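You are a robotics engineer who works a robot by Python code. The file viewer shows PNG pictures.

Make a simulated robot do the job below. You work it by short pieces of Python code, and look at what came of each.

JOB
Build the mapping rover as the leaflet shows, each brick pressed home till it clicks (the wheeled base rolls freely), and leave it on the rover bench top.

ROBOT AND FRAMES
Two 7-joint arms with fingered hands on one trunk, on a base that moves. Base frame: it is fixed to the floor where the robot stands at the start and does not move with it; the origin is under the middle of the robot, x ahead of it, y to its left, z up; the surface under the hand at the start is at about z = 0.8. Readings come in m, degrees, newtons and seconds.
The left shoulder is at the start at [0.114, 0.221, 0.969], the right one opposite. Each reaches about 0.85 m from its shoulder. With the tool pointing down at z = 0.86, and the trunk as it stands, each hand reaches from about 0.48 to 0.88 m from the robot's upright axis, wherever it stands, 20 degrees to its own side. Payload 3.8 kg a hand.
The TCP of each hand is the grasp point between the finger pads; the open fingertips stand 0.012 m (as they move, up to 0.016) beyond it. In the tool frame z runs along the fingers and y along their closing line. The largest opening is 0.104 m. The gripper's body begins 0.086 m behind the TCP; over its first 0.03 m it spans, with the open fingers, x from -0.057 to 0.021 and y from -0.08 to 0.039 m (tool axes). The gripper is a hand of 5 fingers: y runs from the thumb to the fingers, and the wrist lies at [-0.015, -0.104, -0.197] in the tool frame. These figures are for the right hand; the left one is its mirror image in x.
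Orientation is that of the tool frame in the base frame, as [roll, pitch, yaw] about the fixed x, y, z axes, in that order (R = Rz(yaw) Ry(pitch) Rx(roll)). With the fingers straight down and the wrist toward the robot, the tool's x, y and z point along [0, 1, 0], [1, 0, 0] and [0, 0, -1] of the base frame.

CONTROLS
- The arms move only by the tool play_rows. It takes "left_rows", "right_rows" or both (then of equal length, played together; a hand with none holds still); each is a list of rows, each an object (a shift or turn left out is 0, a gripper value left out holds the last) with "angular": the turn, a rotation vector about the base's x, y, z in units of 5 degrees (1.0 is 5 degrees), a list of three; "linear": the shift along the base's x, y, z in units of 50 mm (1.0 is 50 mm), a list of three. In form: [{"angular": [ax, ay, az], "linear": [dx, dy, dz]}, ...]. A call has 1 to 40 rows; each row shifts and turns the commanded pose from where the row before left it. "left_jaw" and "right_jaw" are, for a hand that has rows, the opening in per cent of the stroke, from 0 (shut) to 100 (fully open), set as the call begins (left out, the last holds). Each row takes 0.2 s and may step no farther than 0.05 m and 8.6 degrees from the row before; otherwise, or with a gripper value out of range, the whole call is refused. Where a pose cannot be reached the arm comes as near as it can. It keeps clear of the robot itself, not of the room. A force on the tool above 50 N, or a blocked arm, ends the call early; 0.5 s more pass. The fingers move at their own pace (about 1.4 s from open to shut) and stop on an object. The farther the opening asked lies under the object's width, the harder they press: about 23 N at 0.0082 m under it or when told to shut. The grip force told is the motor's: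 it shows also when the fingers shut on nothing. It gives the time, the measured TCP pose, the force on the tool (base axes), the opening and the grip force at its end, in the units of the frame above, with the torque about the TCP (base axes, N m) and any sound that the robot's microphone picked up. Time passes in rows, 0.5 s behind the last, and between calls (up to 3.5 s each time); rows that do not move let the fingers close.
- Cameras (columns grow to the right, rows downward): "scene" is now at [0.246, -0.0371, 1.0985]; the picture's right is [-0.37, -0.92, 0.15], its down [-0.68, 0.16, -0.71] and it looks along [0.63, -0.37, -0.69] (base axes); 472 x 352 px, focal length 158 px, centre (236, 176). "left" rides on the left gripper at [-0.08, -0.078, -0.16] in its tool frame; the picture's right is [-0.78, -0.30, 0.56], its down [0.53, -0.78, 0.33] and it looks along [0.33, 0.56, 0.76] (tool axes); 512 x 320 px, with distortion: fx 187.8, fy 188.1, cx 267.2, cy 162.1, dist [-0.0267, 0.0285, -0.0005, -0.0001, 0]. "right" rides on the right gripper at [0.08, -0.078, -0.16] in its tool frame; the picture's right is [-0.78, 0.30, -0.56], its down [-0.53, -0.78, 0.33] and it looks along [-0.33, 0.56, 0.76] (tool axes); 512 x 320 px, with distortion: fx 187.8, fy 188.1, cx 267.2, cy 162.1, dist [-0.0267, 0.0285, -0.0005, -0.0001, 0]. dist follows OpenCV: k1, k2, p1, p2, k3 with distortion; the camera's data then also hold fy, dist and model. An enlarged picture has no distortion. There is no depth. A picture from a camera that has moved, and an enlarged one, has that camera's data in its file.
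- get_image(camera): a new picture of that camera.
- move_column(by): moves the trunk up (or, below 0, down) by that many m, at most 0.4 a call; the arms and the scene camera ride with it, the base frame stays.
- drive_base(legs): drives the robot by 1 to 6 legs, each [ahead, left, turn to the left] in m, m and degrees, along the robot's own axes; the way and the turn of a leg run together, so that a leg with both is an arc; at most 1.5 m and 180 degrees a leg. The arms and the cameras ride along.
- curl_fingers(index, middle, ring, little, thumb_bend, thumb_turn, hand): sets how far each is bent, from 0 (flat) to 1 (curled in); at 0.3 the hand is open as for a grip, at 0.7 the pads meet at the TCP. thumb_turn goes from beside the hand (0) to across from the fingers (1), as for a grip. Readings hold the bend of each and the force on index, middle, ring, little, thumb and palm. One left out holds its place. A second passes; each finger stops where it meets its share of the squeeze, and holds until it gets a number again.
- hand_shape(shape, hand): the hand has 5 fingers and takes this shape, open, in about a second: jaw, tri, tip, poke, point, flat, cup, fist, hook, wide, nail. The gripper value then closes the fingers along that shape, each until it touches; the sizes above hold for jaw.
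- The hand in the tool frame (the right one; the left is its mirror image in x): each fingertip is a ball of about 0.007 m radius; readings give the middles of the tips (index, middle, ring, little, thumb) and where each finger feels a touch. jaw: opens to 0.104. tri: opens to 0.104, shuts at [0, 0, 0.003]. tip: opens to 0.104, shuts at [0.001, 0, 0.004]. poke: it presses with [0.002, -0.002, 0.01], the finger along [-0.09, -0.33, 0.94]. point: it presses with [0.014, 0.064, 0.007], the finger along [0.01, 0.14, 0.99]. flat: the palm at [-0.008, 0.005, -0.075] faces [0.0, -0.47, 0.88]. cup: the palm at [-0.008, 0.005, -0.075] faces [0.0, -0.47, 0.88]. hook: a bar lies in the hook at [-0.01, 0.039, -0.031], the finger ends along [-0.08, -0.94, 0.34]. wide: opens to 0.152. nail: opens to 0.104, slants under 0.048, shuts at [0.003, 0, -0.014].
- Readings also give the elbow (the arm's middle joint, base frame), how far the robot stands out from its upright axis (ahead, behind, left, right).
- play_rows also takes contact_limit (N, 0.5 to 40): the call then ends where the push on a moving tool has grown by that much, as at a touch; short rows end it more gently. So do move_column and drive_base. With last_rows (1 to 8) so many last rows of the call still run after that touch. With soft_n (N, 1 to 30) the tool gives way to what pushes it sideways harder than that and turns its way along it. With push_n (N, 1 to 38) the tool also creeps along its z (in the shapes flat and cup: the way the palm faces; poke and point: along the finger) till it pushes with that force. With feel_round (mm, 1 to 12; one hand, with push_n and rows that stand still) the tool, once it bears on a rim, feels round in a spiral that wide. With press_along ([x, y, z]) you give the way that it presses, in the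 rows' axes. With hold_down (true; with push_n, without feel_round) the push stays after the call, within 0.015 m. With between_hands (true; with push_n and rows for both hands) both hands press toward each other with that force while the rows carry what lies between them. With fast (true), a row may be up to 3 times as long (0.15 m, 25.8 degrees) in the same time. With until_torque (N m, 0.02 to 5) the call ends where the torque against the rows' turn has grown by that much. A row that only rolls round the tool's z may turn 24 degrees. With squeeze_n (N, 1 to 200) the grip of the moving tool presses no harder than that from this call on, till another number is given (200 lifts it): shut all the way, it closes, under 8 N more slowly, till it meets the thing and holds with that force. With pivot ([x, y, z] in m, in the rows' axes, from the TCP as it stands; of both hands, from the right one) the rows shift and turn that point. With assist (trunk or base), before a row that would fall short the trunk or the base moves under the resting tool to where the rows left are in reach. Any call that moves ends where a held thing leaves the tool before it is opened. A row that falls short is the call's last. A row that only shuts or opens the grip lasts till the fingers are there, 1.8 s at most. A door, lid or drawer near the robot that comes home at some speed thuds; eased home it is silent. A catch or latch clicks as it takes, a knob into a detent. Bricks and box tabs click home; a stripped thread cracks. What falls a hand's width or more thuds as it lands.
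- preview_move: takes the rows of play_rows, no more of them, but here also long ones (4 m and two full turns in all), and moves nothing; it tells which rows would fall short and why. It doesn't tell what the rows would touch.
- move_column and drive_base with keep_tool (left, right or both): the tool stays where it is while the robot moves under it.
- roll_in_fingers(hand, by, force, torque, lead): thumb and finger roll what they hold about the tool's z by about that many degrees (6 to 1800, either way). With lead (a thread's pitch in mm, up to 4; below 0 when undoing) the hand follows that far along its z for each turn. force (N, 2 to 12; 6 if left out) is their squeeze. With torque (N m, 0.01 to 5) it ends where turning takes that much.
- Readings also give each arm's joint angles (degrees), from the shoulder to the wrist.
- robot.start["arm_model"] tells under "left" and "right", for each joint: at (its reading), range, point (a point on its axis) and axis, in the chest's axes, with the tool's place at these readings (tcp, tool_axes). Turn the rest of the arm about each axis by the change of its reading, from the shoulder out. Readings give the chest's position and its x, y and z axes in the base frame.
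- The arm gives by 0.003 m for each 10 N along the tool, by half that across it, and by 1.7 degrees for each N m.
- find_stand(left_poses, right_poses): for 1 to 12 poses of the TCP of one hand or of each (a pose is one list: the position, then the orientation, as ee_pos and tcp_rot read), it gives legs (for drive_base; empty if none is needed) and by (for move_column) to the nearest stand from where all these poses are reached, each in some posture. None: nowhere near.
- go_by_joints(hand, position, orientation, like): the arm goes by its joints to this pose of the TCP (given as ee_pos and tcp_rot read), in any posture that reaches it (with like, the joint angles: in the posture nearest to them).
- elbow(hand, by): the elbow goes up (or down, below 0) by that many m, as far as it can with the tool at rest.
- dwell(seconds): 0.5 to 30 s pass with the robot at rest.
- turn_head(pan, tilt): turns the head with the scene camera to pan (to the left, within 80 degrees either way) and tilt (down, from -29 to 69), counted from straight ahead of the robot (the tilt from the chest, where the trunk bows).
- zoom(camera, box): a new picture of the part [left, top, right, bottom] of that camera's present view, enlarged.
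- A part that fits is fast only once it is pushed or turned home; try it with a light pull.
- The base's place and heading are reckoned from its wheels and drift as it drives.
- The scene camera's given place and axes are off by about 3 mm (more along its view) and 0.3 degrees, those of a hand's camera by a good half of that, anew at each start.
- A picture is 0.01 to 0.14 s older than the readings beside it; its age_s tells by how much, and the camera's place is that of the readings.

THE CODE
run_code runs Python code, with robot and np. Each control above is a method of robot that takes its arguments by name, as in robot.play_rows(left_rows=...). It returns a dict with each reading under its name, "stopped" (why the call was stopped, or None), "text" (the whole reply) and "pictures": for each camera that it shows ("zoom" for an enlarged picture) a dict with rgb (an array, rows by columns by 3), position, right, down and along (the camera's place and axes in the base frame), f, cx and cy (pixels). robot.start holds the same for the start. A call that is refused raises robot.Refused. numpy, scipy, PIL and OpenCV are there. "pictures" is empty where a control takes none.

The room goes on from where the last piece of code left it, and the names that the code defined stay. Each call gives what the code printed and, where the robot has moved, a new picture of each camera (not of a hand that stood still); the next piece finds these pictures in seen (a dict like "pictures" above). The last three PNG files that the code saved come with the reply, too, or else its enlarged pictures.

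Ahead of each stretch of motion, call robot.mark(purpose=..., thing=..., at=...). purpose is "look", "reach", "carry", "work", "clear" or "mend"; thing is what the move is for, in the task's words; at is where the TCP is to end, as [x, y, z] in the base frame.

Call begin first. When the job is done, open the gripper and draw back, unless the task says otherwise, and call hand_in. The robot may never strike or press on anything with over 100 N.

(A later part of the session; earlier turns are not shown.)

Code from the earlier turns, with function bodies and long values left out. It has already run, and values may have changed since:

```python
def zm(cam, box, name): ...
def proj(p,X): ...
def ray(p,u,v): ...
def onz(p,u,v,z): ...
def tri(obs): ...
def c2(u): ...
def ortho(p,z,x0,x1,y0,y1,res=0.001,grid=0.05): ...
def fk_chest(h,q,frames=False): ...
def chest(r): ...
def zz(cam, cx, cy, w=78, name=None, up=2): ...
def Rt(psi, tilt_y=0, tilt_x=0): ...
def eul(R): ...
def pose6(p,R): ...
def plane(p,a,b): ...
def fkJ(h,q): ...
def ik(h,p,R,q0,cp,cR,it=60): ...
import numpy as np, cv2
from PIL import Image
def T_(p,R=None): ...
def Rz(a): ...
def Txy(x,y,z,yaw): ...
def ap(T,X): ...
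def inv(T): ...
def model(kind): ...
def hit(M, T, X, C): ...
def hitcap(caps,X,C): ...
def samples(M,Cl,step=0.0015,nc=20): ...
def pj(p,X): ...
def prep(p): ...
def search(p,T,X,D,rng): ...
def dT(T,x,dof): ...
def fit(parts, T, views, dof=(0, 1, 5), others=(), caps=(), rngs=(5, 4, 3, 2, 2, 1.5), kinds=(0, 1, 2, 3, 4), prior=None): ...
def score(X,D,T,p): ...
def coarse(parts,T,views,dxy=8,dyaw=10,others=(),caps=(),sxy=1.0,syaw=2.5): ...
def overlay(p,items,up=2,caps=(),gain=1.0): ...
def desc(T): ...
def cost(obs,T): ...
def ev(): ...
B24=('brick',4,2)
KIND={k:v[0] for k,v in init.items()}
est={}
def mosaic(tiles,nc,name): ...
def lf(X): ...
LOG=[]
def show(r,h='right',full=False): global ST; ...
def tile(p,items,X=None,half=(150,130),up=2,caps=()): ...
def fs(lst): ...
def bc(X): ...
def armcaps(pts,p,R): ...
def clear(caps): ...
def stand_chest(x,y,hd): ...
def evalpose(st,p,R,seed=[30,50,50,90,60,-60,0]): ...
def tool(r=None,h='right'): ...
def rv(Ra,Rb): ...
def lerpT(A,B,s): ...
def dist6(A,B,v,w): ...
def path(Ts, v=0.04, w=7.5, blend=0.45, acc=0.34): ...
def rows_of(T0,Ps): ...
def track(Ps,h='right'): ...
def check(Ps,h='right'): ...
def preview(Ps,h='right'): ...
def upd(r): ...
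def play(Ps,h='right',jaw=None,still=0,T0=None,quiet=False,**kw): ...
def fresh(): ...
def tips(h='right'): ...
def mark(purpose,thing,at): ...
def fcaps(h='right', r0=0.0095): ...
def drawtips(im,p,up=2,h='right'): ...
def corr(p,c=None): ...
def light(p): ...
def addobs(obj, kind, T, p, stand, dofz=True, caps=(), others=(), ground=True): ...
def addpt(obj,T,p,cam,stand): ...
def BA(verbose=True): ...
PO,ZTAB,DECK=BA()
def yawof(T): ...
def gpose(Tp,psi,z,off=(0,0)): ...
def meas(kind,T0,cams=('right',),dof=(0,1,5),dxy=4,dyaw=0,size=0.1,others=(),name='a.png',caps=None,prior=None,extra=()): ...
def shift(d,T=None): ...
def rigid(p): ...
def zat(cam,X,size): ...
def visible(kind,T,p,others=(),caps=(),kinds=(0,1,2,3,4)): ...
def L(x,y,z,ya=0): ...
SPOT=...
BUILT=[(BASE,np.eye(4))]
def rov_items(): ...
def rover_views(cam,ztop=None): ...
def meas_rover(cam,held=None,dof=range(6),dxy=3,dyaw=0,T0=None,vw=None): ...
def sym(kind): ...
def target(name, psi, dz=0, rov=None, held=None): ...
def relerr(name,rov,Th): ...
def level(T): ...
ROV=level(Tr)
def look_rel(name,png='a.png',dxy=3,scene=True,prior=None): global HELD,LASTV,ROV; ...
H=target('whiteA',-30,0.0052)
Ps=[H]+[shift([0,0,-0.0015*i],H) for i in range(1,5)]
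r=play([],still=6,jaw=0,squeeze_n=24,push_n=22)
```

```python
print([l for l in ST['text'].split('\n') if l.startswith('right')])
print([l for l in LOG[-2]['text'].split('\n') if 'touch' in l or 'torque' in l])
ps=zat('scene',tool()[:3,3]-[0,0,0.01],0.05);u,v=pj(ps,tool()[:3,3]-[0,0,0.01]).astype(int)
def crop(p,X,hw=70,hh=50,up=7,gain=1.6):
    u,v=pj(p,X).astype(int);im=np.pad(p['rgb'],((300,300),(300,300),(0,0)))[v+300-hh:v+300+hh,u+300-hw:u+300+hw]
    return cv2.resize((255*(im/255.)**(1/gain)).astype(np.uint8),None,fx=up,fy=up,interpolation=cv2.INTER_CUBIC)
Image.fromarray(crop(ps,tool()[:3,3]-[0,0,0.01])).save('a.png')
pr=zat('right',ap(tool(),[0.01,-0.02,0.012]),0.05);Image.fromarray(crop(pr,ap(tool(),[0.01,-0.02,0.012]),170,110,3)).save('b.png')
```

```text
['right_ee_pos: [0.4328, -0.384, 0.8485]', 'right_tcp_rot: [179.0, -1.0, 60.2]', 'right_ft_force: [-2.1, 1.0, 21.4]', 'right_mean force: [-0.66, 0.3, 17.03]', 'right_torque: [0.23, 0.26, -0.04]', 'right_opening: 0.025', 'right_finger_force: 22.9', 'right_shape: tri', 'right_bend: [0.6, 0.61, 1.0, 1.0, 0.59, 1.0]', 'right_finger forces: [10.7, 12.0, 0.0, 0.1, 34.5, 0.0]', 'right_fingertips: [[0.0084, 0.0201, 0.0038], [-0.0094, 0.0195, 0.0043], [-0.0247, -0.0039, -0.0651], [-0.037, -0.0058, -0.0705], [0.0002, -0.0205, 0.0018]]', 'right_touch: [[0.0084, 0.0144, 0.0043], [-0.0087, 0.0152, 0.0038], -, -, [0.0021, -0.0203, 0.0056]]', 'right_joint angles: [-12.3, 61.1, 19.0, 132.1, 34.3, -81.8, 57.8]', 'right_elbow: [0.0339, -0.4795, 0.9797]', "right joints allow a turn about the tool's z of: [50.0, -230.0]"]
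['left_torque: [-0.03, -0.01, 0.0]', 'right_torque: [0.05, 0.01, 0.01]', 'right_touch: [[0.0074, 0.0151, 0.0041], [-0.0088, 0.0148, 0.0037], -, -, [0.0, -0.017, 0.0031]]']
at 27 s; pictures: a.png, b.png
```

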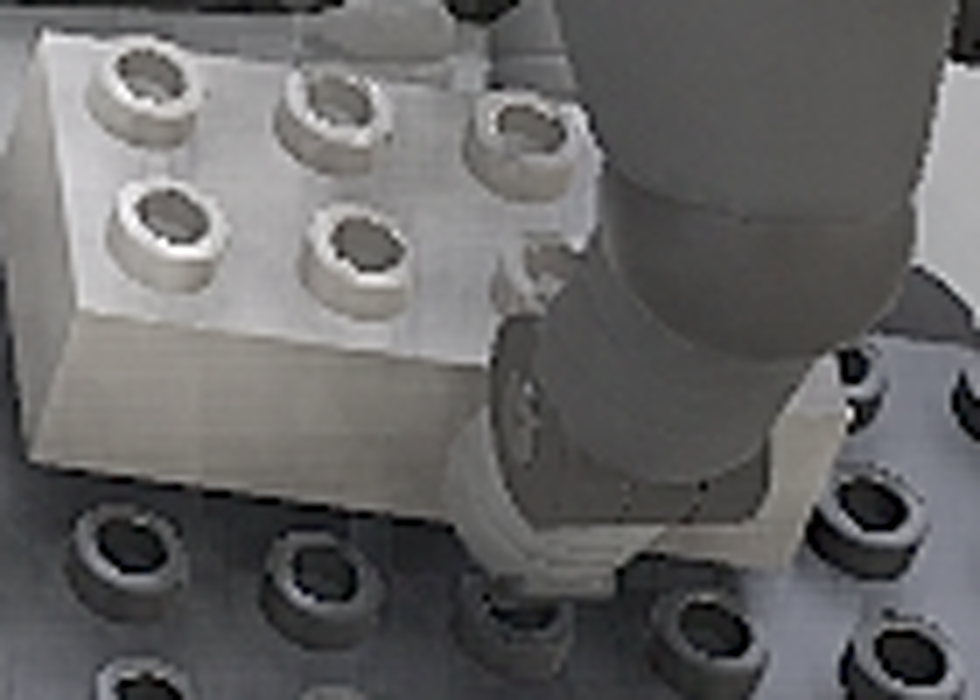

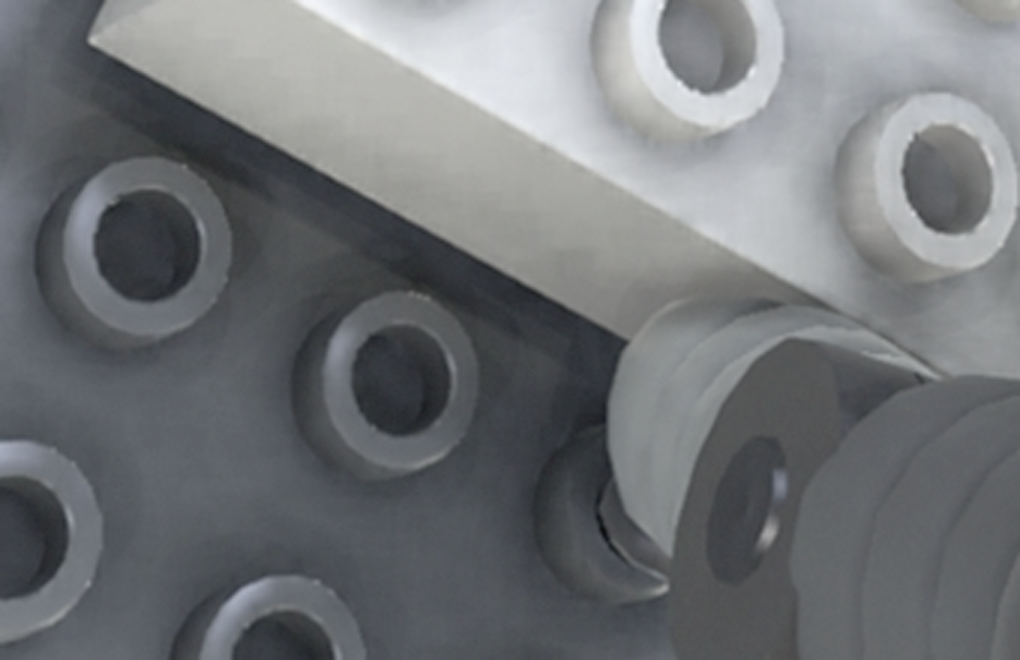

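```python
mark('mend','white 2x4 brick',tool()[:3,3]+[0,0,0.0045])
z0=tool()[2,3]
T0=tool();r=play([T0,T0,shift([0,0,0.002]),shift([0,0,0.0045])],jaw=36);print(tips(),r['right_torque'])
fresh()
Tb=ROV@SPOT['whiteA']@T_([0,0,0.0028])
Tb,vw=meas(B24,Tb,dof=range(6),dxy=2,others=rov_items());print('in tool',desc(inv(tool())@Tb))
Tr,ir,vw,_=meas_rover('right',(B24,Tb));print(desc(Tr),relerr('whiteA',Tr,Tb))
```

```text
t 30.2 pos [0.4325, -0.383, 0.8449] rot [179.3, -1.0, 60.2] F [0.3, 0.1, 9.8] open 0.0381 grip 0.1 [0.0, 0.0, 0.0, 0.1, 11.5, 0.1] stopped None ["right joints allow a turn about the tool's z of: [50.0, -230.0]"]
[[ 0.0075  0.0247  0.0034]
 [-0.0087  0.0259  0.0042]
 [-0.0245 -0.0066 -0.0556]
 [-0.0367 -0.0083 -0.0622]
 [-0.0001 -0.0257  0.0018]] [0.12, 0.27, -0.02]
fit [0.4370 -0.3785 0.8313] rpy[-0.27 0.36 -119.63] [(562, 0.86)]
in tool [0.0060 0.0015 0.0137] rpy[179.03 0.64 179.83]
[0.4230 -0.3702 0.8286] rpy[-0.11 0.11 -119.48] [ 0.2708  0.2913  2.7154 -0.1593  0.2488 -0.1578]
at 30 s; pictures: scene, right, a.png
```

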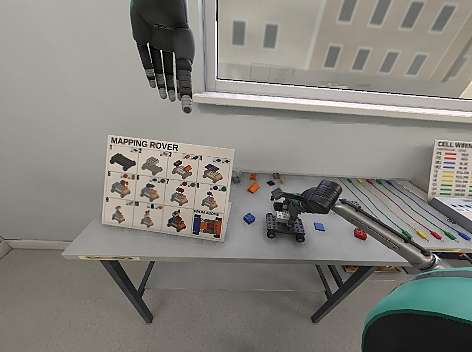

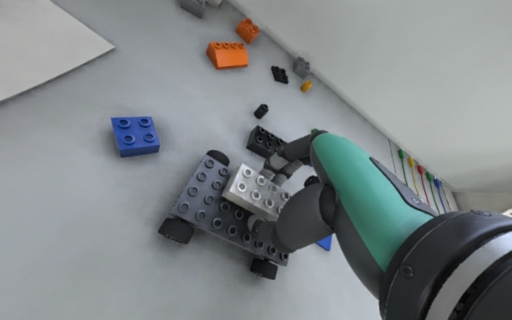

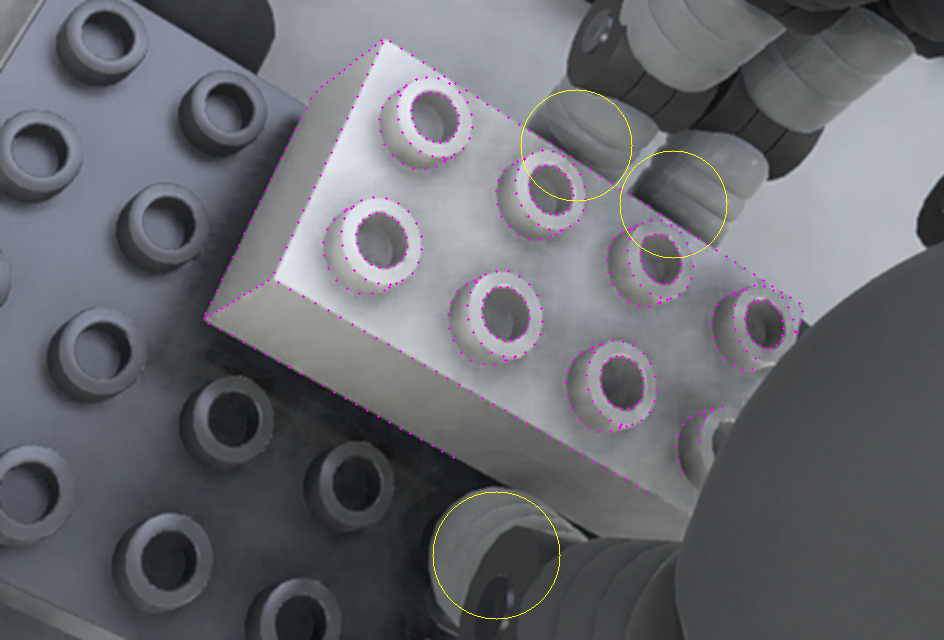

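```python
r=play(path([tool(),shift([0,0,0.011])],v=0.005,acc=0.6));print(tips(),r['right_torque'])
fresh()
Tb,vw=meas(B24,Tb,dof=range(6),dxy=2,others=rov_items());print('in tool',desc(inv(tool())@Tb))
Tr,ir,vw,_=meas_rover('right',(B24,Tb));print(desc(Tr),relerr('whiteA',Tr,Tb))
```

```text
t 31.6 pos [0.4325, -0.3848, 0.8521] rot [179.3, -0.9, 60.2] F [0.2, -0.1, 0.1] open 0.0374 grip 0.1 [0.0, 0.0, 0.0, 0.1, 0.1, 0.0] stopped None ["right joints allow a turn about the tool's z of: [50.0, -230.0]"]
[[ 0.0075  0.0247  0.0034]
 [-0.0087  0.0259  0.0042]
 [-0.0245 -0.0066 -0.0556]
 [-0.0367 -0.0083 -0.0622]
 [ 0.0008 -0.0268  0.0026]] [0.01, 0.0, 0.02]
fit [0.4371 -0.3794 0.8328] rpy[-0.19 0.34 -119.60] [(584, 0.85)]
in tool [0.0066 0.0011 0.0194] rpy[179.11 0.56 179.80]
[0.4231 -0.3712 0.8300] rpy[0.01 0.17 -119.47] [ 0.2503  0.2637  2.7875 -0.1985  0.1717 -0.1377]
at 32 s; pictures: scene, right, a.png
```

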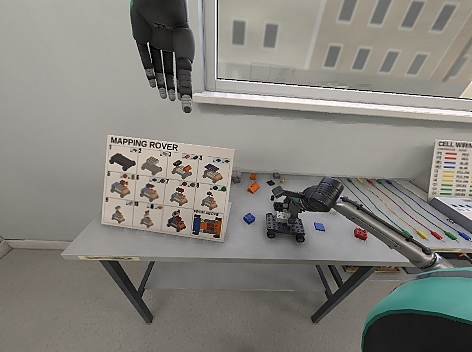

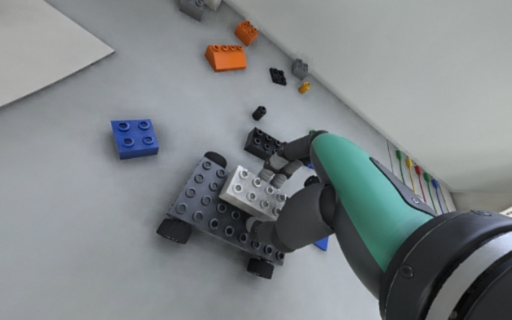

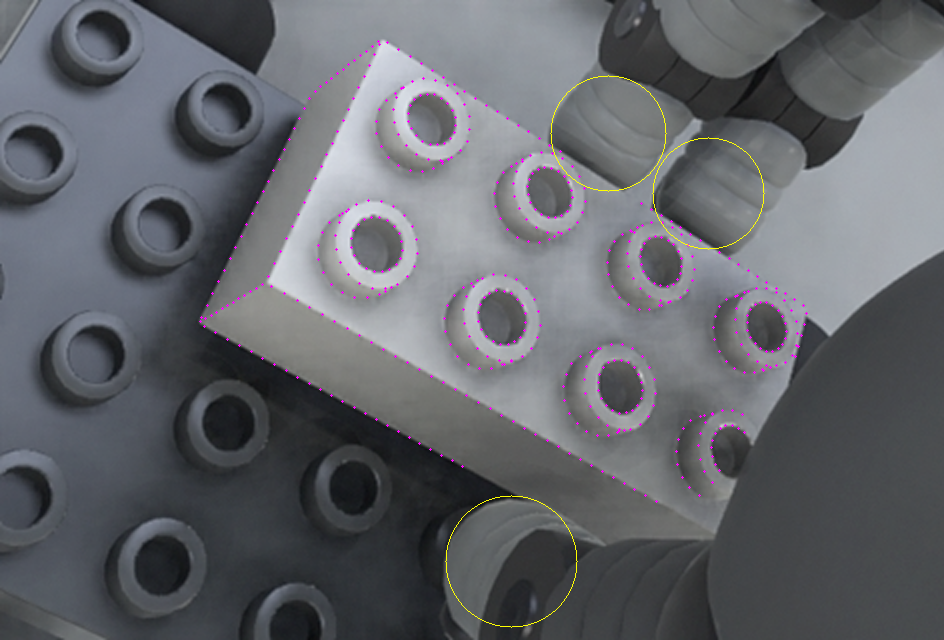

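```python
r=play(path([tool(),shift(tool()[:3,:3]@[0.0062,0.001,0.0003])],v=0.005,acc=0.7))
mark('work','white 2x4 brick',tool()[:3,3]-[0,0,0.003])
r=play([],still=1,jaw=0,squeeze_n=24)
def touch(): print([l for l in ST['text'].split('\n') if l.startswith('right') and('touch' in l or 'torque' in l or 'mean' in l)])
touch()
HELD=inv(tool())@Tb;ROV=Tr
r=play([],still=6,push_n=22);touch()
e,es=look_rel('whiteA')
```

```text
t 32.3 pos [0.4381, -0.381, 0.8526] rot [179.3, -0.9, 60.2] F [-1.2, 0.0, 0.4] open 0.038 grip 0.1 [0.0, 0.0, 0.1, 0.1, 0.1, 0.0] stopped None ["right joints allow a turn about the tool's z of: [50.0, -230.0]"]
t 33.6 pos [0.438, -0.381, 0.8524] rot [179.3, -0.9, 60.2] F [-0.6, 0.2, -0.1] open 0.0258 grip 22.5 [9.9, 9.8, 0.0, 0.0, 19.8, 0.0] stopped None ["right joints allow a turn about the tool's z of: [50.0, -230.0]"]
['right_mean force: [0.22, -0.28, -0.1]', 'right_torque: [-0.03, -0.01, 0.0]', 'right_touch: [[0.0083, 0.0155, 0.0039], [-0.0088, 0.0151, 0.0033], -, -, [0.0, -0.0174, 0.002]]']
t 35.0 pos [0.4384, -0.3779, 0.8473] rot [178.6, -1.1, 60.4] F [-1.4, 0.8, 21.8] open 0.026 grip 23.1 [11.6, 10.9, 0.1, 0.0, 29.7, 0.1] stopped None ["right joints allow a turn about the tool's z of: [50.0, -100.0]"]
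['right_mean force: [-1.01, 0.88, 14.26]', 'right_torque: [0.11, 0.1, 0.0]', 'right_touch: [[0.0076, 0.015, 0.0041], [-0.0092, 0.0148, 0.0037], -, -, [-0.0001, -0.0182, 0.0035]]']
held [0.0013 -0.0010 0.0176] rpy[178.67 -0.37 -179.07] [(457, 0.87)] slid [ 0.6  0.8 -1.9] | rover [0.4247 -0.3678 0.8293] rpy[0.03 -0.01 -120.38] [(867, 0.82), (495, 0.89)]
hand cam: err [ 0.26  0.33  0.4   0.03  1.5  -0.15]
scene cam: err [0.17 0.62] [(1600, 0.89)] [(369, 0.95)] rover [0.4261 -0.3676 0.8302] rpy[0.04 -0.02 -120.51]
at 35 s; pictures: scene, right, a.png
```

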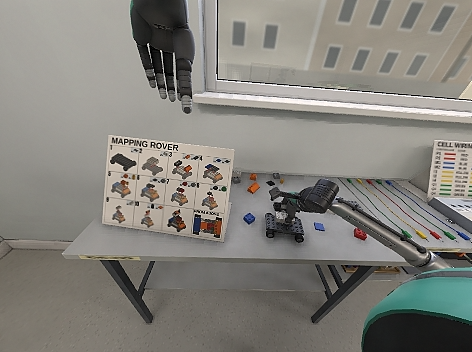

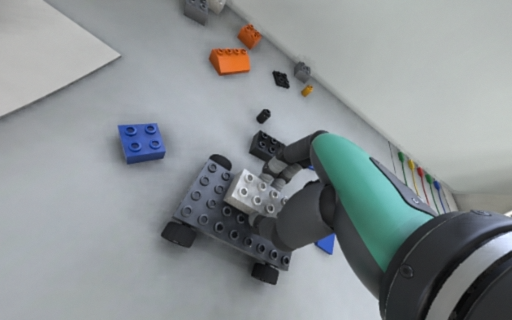

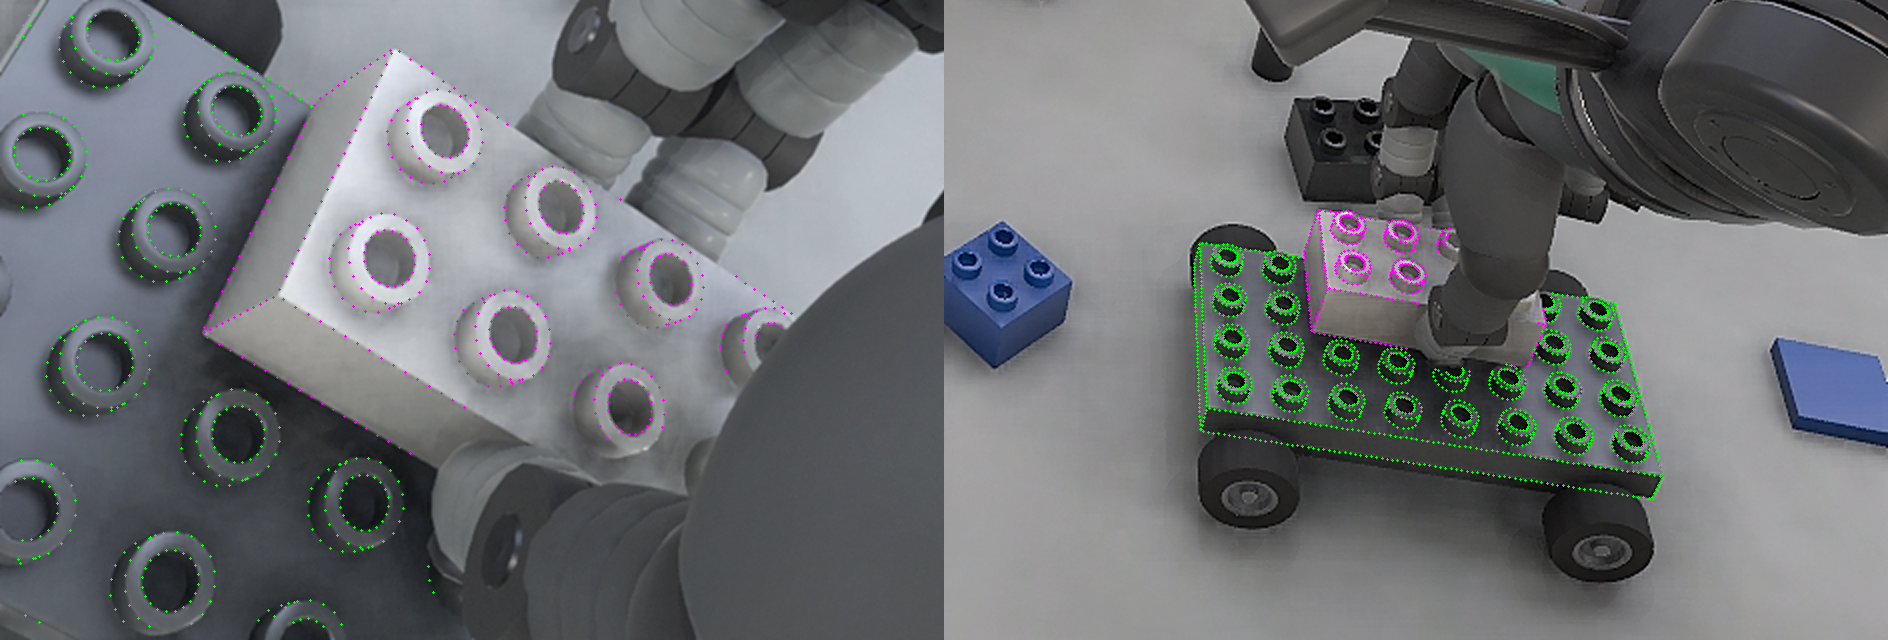

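```python
r=play([],still=4,push_n=32);touch()
e,es=look_rel('whiteA');print(r['text'][-300:])
```

```text
t 36.0 pos [0.4386, -0.3776, 0.8471] rot [178.6, -1.1, 60.4] F [-2.8, 1.3, 33.2] open 0.0265 grip 22.8 [11.7, 11.3, 0.0, 0.1, 38.7, 0.1] stopped None ["right joints allow a turn about the tool's z of: [50.0, -230.0]"]
['right_mean force: [-2.01, 1.26, 28.57]', 'right_torque: [0.18, 0.36, -0.02]', 'right_touch: [[0.0075, 0.0148, 0.004], [-0.0094, 0.0148, 0.003], -, -, [-0.0003, -0.019, 0.0051]]']
held [0.0012 -0.0010 0.0174] rpy[178.66 -0.24 -179.05] [(463, 0.86)] slid [-0.   0.  -0.3] | rover [0.4249 -0.3675 0.8294] rpy[-0.03 -0.07 -120.40] [(847, 0.81), (532, 0.9)]
hand cam: err [ 0.25  0.34  0.41  0.08  1.43 -0.15]
scene cam: err [0.09 0.64] [(1598, 0.88)] [(370, 0.94)] rover [0.4262 -0.3672 0.8303] rpy[-0.01 -0.02 -120.53]
.0, -230.0]
trunk travel left (down, up): [-0.194, 0.262]
robot x, y, heading: [-0.001, -0.0001, 0.3]
stands out: [0.565, 0.319, 0.296, 0.558]
chest position: [0.0172, 0.0028, 1.1213]
chest axes: [[0.9844, 0.0035, -0.176], [-0.004, 1.0, -0.0023], [0.176, 0.003, 0.9844]]
head pan, tilt: [-23.6, 24.1]
at 36 s; pictures: scene, a.png
```

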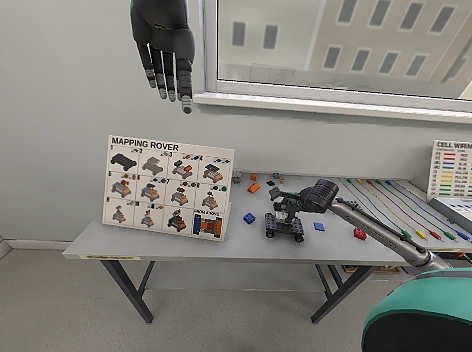

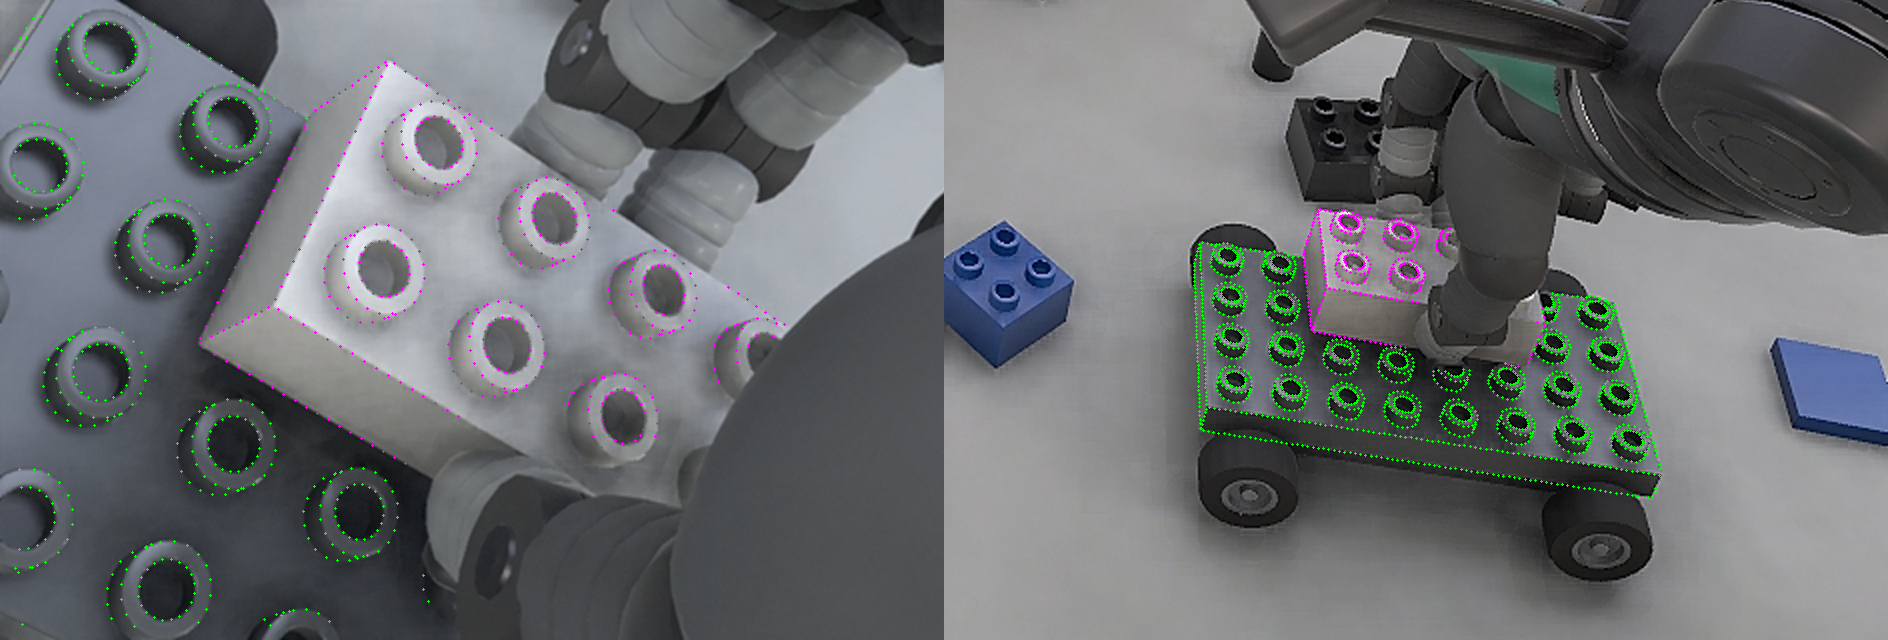

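```python
T0=tool();Tb=tool()@HELD
# commanded pose lies about 16 mm under the reading
up=ap(ROV@SPOT['whiteA'],[-0.009,0,0]);up[2]=0.8303+0.0235+0.014+0.004
mark('work','white 2x4 brick',up-[0,0,0.005])
Tc=shift([0,0,-0.016]);Pu=[shift([0,0,z],Tc) for z in(0.006,0.012,0.017,0.023,0.030)]+[T_([*(T0[:2,3]*0.6+up[:2]*0.4),up[2]-0.002],T0[:3,:3]),T_(up,T0[:3,:3])]
r=play(Pu,jaw=38,T0=Tc);touch()
fresh()
Tb,vw=meas(B24,Tb,dof=range(6),dxy=3,others=rov_items());print('in tool',desc(inv(tool())@Tb))
Tr,ir,vw,_=meas_rover('right',(B24,Tb));print(desc(Tr),relerr('whiteA',Tr,Tb));ROV=Tr
```

```text
t 37.8 pos [0.4419, -0.3698, 0.8717] rot [179.2, -0.8, 60.3] F [-0.1, 0.3, -0.4] open 0.0399 grip 0.0 [0.1, 0.0, 0.0, 0.0, 0.0, 0.0] stopped None ["right joints allow a turn about the tool's z of: [40.0, -230.0]"]
['right_torque: [-0.02, 0.01, 0.0]']
fit [0.4370 -0.3780 0.8303] rpy[-0.02 1.37 -120.51] [(480, 0.86)]
in tool [-0.0102 -0.0008 0.0413] rpy[179.19 -0.56 -179.18]
[0.4231 -0.3697 0.8299] rpy[0.05 -0.08 -120.38] [ 0.2249  0.2118  0.4223 -0.0707  1.448  -0.131 ]
at 38 s; pictures: scene, right, left, a.png
```

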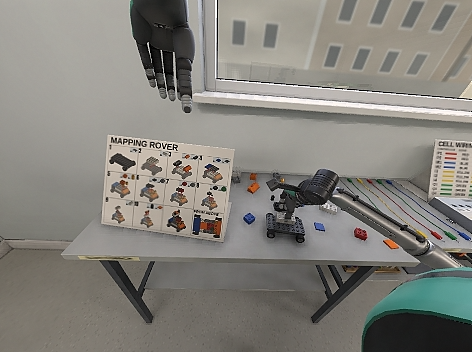

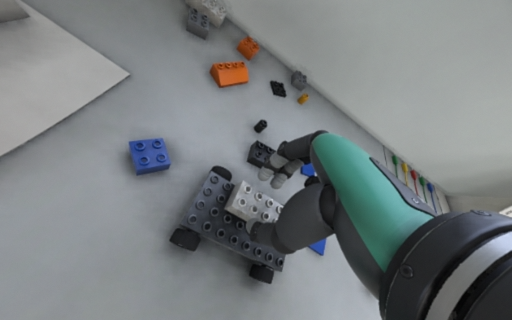

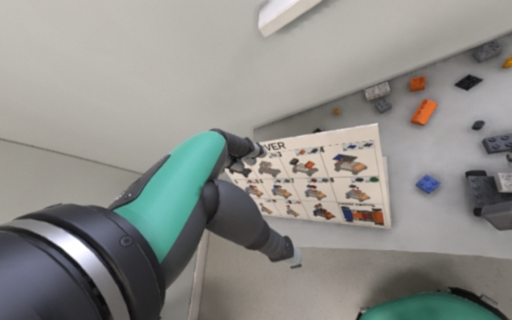

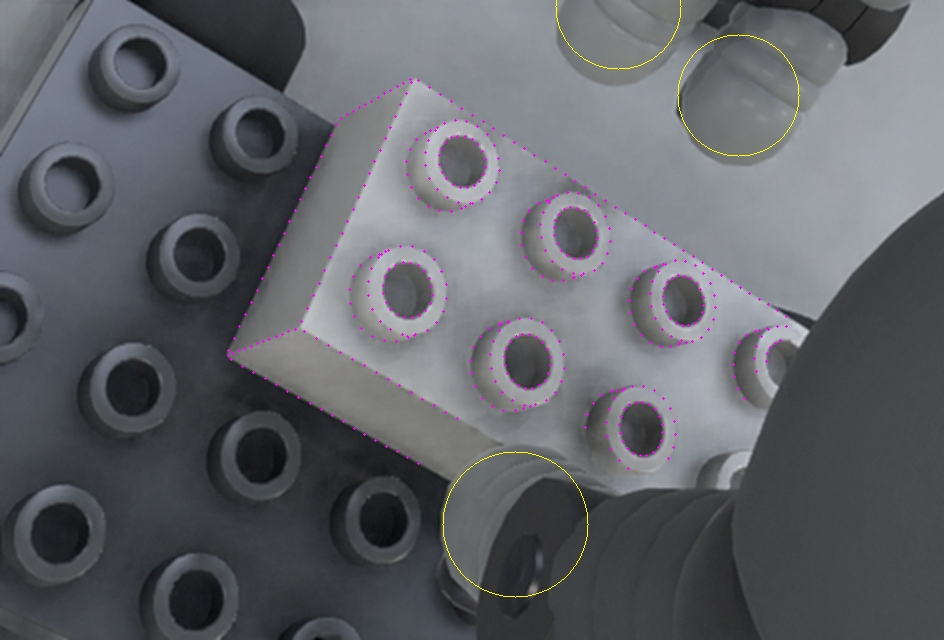

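```python
r=play([],still=3,jaw=0,squeeze_n=8)
r=play([],still=7,push_n=26);touch();print(tips())
fresh()
Tb,vw=meas(B24,Tb,dof=range(6),dxy=4,others=rov_items());print('in tool',desc(inv(tool())@Tb))
Tr,ir,vw,_=meas_rover('right',(B24,Tb),dxy=4);print(desc(Tr),relerr('whiteA',Tr,Tb));ROV=Tr
```

```text
t 40.3 pos [0.442, -0.37, 0.8714] rot [179.2, -0.9, 60.3] F [0.5, -0.4, 1.4] open 0.0 grip 8.2 [0.0, 0.1, 0.0, 0.0, 0.1, 0.0] stopped None ["right joints allow a turn about the tool's z of: [40.0, -230.0]"]
t 41.9 pos [0.4424, -0.37, 0.8658] rot [178.3, -1.4, 60.3] F [-2.8, 1.6, 26.3] open 0.0 grip 7.7 [8.3, 0.0, 0.1, 0.1, 29.0, 0.0] stopped None ["right joints allow a turn about the tool's z of: [40.0, -230.0]", 'heard: click']
['right_mean force: [-1.71, 0.85, 17.51]', 'right_torque: [0.12, 0.06, -0.01]', 'right_touch: [[0.0093, 0.0023, 0.0081], -, -, -, [0.0026, -0.0038, 0.0089]]']
[[ 0.008   0.004   0.0041]
 [-0.0086  0.0046  0.0029]
 [-0.025  -0.0049 -0.0659]
 [-0.0373 -0.0047 -0.0707]
 [-0.0007 -0.0021  0.002 ]]
fit [0.4376 -0.3789 0.8281] rpy[0.20 -0.10 -120.61] [(193, 0.79)]
in tool [-0.0111 -0.0009 0.0375] rpy[178.53 1.53 -179.14]
[0.4236 -0.3703 0.8288] rpy[0.08 0.09 -120.47] [ 0.3581  0.4379 -0.779   0.1195 -0.1948 -0.1402]
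at 42 s; pictures: scene, right, a.png
```

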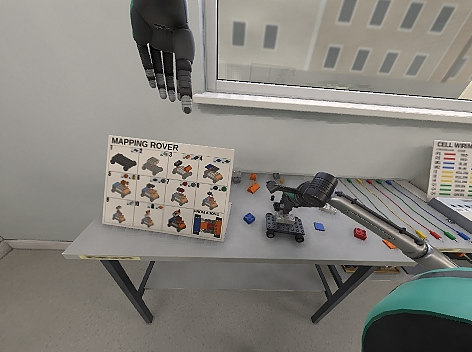

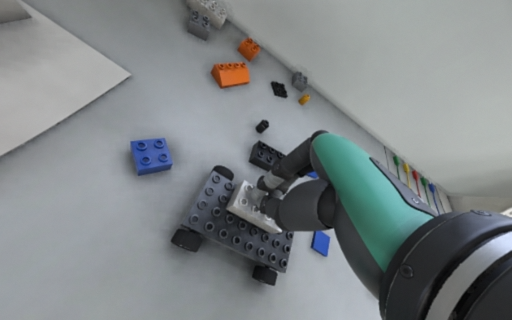

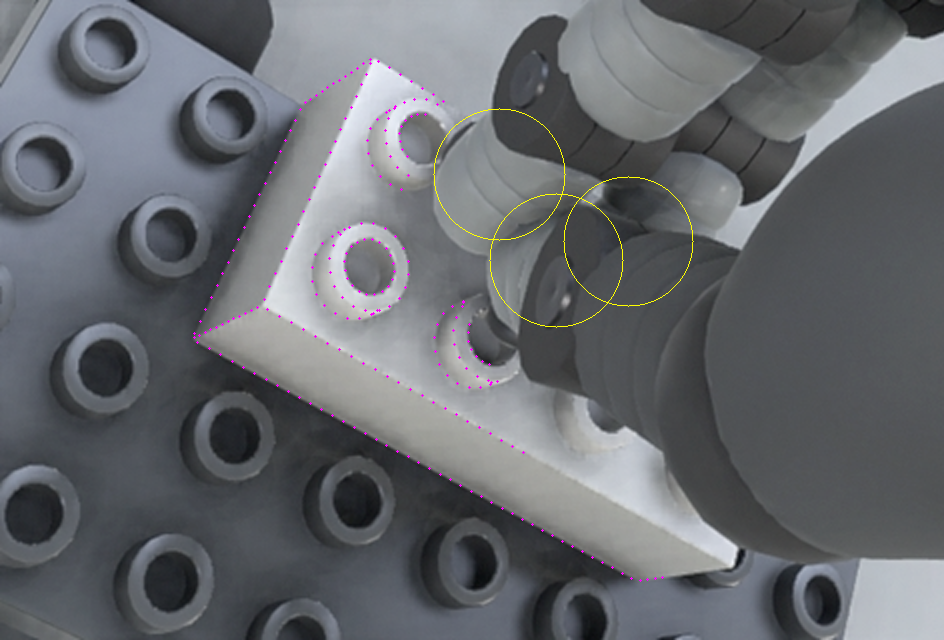

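```python
BUILT.append((B24,SPOT['whiteA']))
# best known places of the loose parts, in the calibrated frame
LOOSE={}
for n in KIND:
    if n in PO and n!='whiteA': LOOSE[n]=PO[n].copy()
fresh()
tiles=[]
for n in ['whiteC','black24','tile1','tile2','plate','yel1','bplate','greyB','red','green','blk1','blk2','otile']:
    k=KIND[n];T0=est.get((n,'scene'),None)
    T0=T_([0.003,0.003,0])@est[n,'right'] if T0 is None else T_([-0.002,0.002,0])@T0
    T0[2,3]=ZTAB;LOOSE[n]=T0
LOOSE['yel2']=Txy(0.8395,-0.2122,ZTAB,0)
lib7=r'''
def cmd_now(k=0.00048):
    # where the commanded pose lies, as the arm gives under a push
    F=ST['right_ft_force'][2];return shift([0,0,-k*F if F>3 else 0])
def travel(Tend,ztrav,T0=None,zover=0.045,v=0.03,w=7,via=(),rise=0.03):
    T0=tool() if T0 is None else T0
    A=T0.copy();A[2,3]=max(ztrav,T0[2,3]+0.005)
    B=Tend.copy();B[2,3]=max(Tend[2,3]+zover,ztrav if not len(via) else 0)
    W=[T0]+([A] if A[2,3]-T0[2,3]>0.012 else [])+list(via)+[B,Tend]
    return path(W,v=v,w=w,blend=0.42,acc=0.22)
def meas_loose(name,dxy=5,dyaw=0,png='a.png',cams=('right',),others=()):
    fresh();k=KIND[name]
    T,vw=meas(k,LOOSE[name],cams=cams,dof=(0,1) if k[1]==1 else (0,1,5),dxy=dxy,dyaw=dyaw,size=0.11 if max(k[1:])>2 else 0.07,name=png,others=others)
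    print('moved',np.round((T[:3,3]-LOOSE[name][:3,3])*1e3,1),'in tool',desc(inv(tool())@T));LOOSE[name]=T;return T
def near(a,b,step): return a+step*round((b-a)/step)
'''
open('bl7.py','w').write(lib7);exec(lib7)
T=LOOSE['whiteC'];psi=yawof(T);H=gpose(T,psi,0.848)
mark('reach','second white 2x4 brick',gpose(T,psi,0.8157)[:3,3])
Tc=cmd_now();Ps=travel(H,0.92,Tc);check(Ps)
r=play(Ps[:4],T0=Tc,jaw=None) if False else None
r=play(Ps,T0=Tc,jaw=73);print(tips())
T=meas_loose('whiteC')
```

```text
rows 17 leaflet 0.120 wall 0.217 elbow z>=0.98 joint margin 11 ik err 0.0000 end q [ 28.  76.  -9.  55. 110. -80. -76.]
t 45.8 pos [0.4443, -0.6188, 0.847] rot [-179.1, 0.7, 131.2] F [0.1, -0.7, -0.1] open 0.075 grip 0.0 [0.1, 0.1, 0.0, 0.0, 0.0, 0.1] stopped None ["right joints allow a turn about the tool's z of: [210.0, -30.0]"]
[[ 0.0087  0.0448  0.0038]
 [-0.008   0.0443  0.0043]
 [-0.0252 -0.0074 -0.0544]
 [-0.0375 -0.0082 -0.0625]
 [ 0.0004 -0.046   0.003 ]]
fit [0.4425 -0.6178 0.7962] rpy[0.00 0.00 41.11] [(646, 0.64)]
moved [-1.5 -0.5  0. ] in tool [0.0025 0.0001 0.0508] rpy[-179.30 0.90 90.09]
at 46 s; pictures: scene, right, a.png
```

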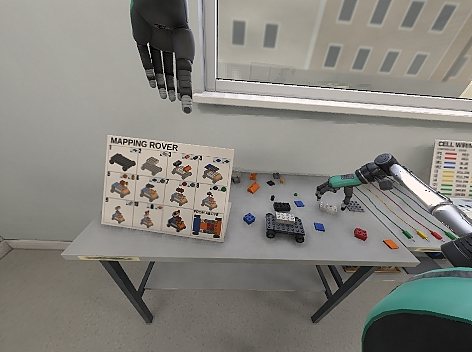

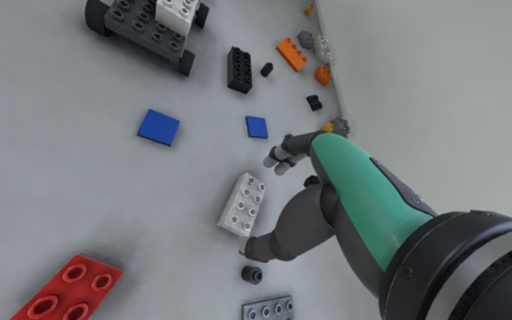

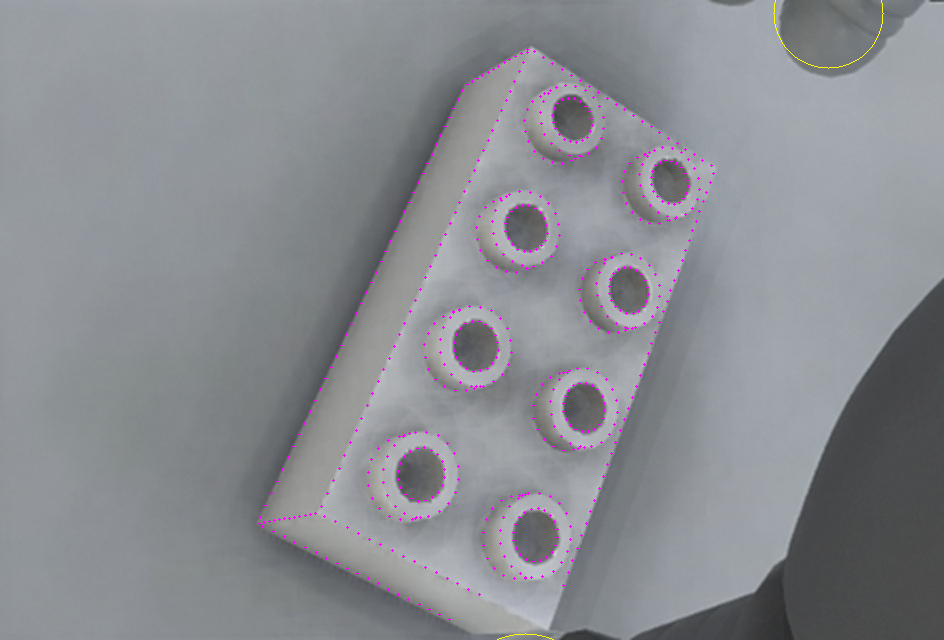

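```python
lib8=r'''
def meas_loose(name,dxy=5,dyaw=0,png='a.png',others=()):
    fresh();k=KIND[name];caps=fcaps();T0=LOOSE[name].copy();T0[2,3]=ZTAB
    p=zat('right',T0[:3,3]+[0,0,0.01],0.11 if max(k[1:])>2 else 0.07)
    T=coarse(k,T0,[p],dxy,dyaw,others,caps)[0]
    T,i1,_=fit(k,T,[p],dof=(0,1) if k[1]==1 else (0,1,5),others=others,caps=caps)
    if k[1]>1 and k[0]!='tile':
        T6,i2,_=fit(k,T,[p],dof=range(6),others=others,caps=caps,rngs=(3,2,1.5));print('free',desc(T6),i2)
        T=level(lerpT(T,T6,0.7))
    print('fit',desc(T),i1,'moved',np.round((T[:3,3]-LOOSE[name][:3,3])*1e3,1),'in tool',desc(inv(tool())@T));LOOSE[name]=T
    if png: Image.fromarray(drawtips(overlay(p,[(k,T)],2,caps,1.3),p)[::1,::1]).resize((768,480)).save(png)
    return T
def grab(name,psi,hz,off=(0,0),squeeze=20,png='a.png'):
    global HELD
    T=LOOSE[name];G1=gpose(T,psi,T[2,3]+hz,off)
    r=play(path([tool(),shift([0,0,0.016],G1),G1],v=0.008,acc=0.45),contact_limit=5)
    if r['stopped']: return False
    r=play([],still=1,jaw=0,squeeze_n=squeeze);touch()
    fresh();k=KIND[name]
    Th,vw=meas(k,T,dof=range(5) if k[1]==1 else range(6),dxy=3,size=0.1 if max(k[1:])>2 else 0.06,name=png,prior=np.array([0,0,.05,.1,.1,0]));HELD=inv(tool())@Th;print('in tool',desc(HELD))
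    return True
'''
open('bl8.py','w').write(lib8);exec(lib8)
T=meas_loose('whiteC',png=None)
grab('whiteC',yawof(T),0.0195,squeeze=22)
```

```text
free [0.4418 -0.6178 0.7978] rpy[-0.44 -0.06 41.04] [(646, 0.82)]
fit [0.4420 -0.6178 0.7973] rpy[0.00 0.00 41.05] [(646, 0.63)] moved [-0.5  0.   1.1] in tool [0.0029 -0.0003 0.0496] rpy[-179.30 0.90 90.15]
t 47.8 pos [0.4411, -0.6171, 0.817] rot [-179.9, 0.1, 131.2] F [-0.5, -0.6, 0.2] open 0.075 grip 0.0 [0.0, 0.0, 0.0, 0.1, 0.1, 0.0] stopped None ["right joints allow a turn about the tool's z of: [200.0, -20.0]"]
t 48.9 pos [0.4411, -0.6173, 0.8172] rot [-179.8, 0.2, 131.2] F [0.2, -0.5, 0.0] open 0.0576 grip 21.6 [7.8, 6.5, 0.1, 0.0, 14.3, 0.0] stopped None ["right joints allow a turn about the tool's z of: [200.0, -20.0]"]
['right_mean force: [-0.02, -0.25, 0.14]', 'right_torque: [0.01, 0.01, 0.03]', 'right_touch: [[0.009, 0.0332, 0.004], [-0.0089, 0.0324, 0.0046], -, -, [-0.0002, -0.0318, 0.0036]]']
fit [0.4408 -0.6174 0.7978] rpy[0.20 -0.09 41.58] [(590, 0.77)]
in tool [0.0002 -0.0002 0.0194] rpy[-179.60 0.30 89.62]
at 49 s; pictures: scene, right, a.png
```

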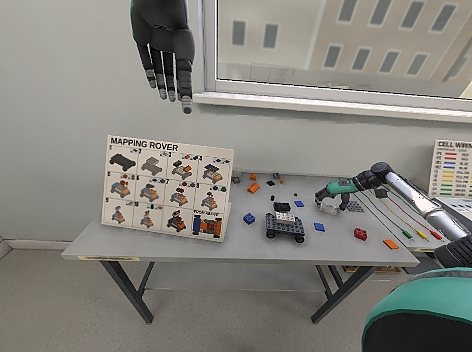

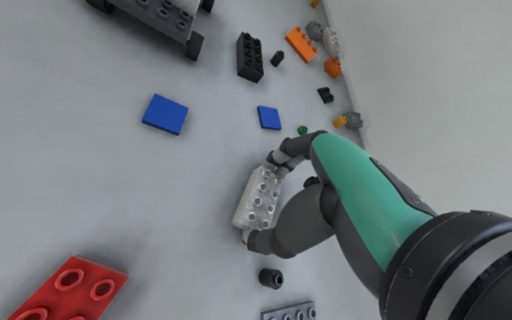

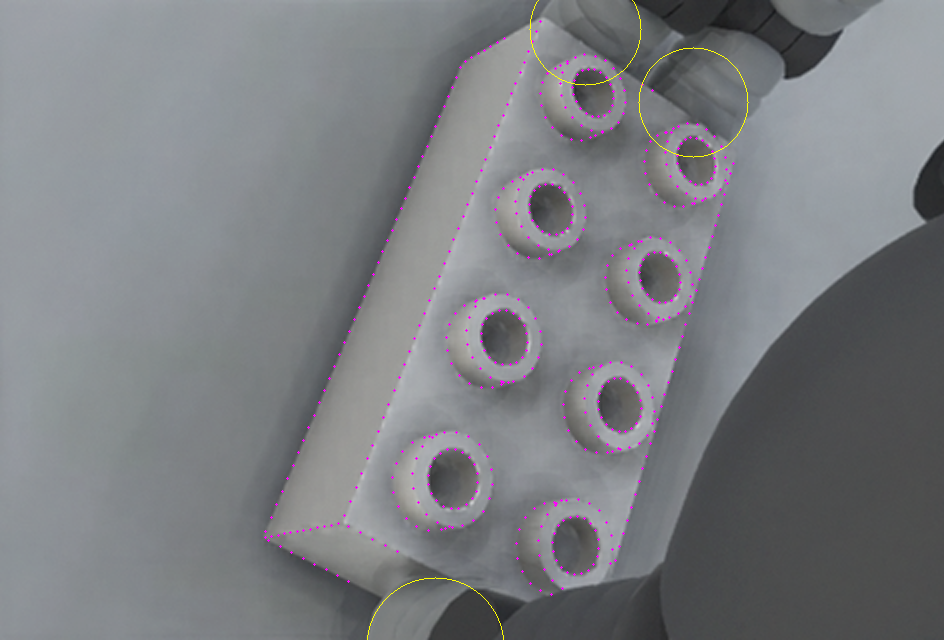

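```python
def rshift(T,d): return shift(ROV[:3,:3]@np.array(d),T)
fresh();Ts,info,_,_=meas_rover('scene',dxy=4);print(desc(Ts),info);ROV=level(Ts)
H=rshift(target('whiteC',60,0.012),[0,-0.005,0])
mark('carry','second white 2x4 brick',target('whiteC',60)[:3,3])
Ps=travel(H,0.91);check(Ps)
r=play(Ps);print(r['right_joint angles'])
e,es=look_rel('whiteC',dxy=4)
```

```text
[0.4255 -0.3686 0.8303] rpy[-0.05 -0.03 -120.53] [(2289, 0.91)]
rows 16 leaflet 0.163 wall 0.219 elbow z>=1.00 joint margin 29 ik err 0.0000 end q [-12.  64.  27. 114.  96. -77. -48.]
t 52.6 pos [0.4074, -0.3577, 0.8625] rot [-179.9, 0.2, 149.0] F [-0.5, 0.4, 1.0] open 0.0539 grip 21.7 [11.6, 10.1, 0.1, 0.0, 21.7, 0.0] stopped None ["right joints allow a turn about the tool's z of: [130.0, -150.0]"]
[-9.1, 62.3, 26.6, 114.1, 94.8, -79.3, -47.6]
held [0.0003 0.0001 0.0193] rpy[-179.83 0.32 89.48] [(583, 0.75)] slid [ 0.1  0.3 -0.1] | rover [0.4254 -0.3693 0.8309] rpy[0.08 -0.18 -120.42] [(280, 0.69), (372, 0.76)]
hand cam: err [-0.86 -5.61 12.33 -0.04  0.4  -0.06]
scene cam: err [-0.59 -5.58] [(1128, 0.89)] [(571, 0.88)] rover [0.4255 -0.3686 0.8304] rpy[-0.03 -0.07 -120.55]
at 53 s; pictures: scene, right, a.png
```

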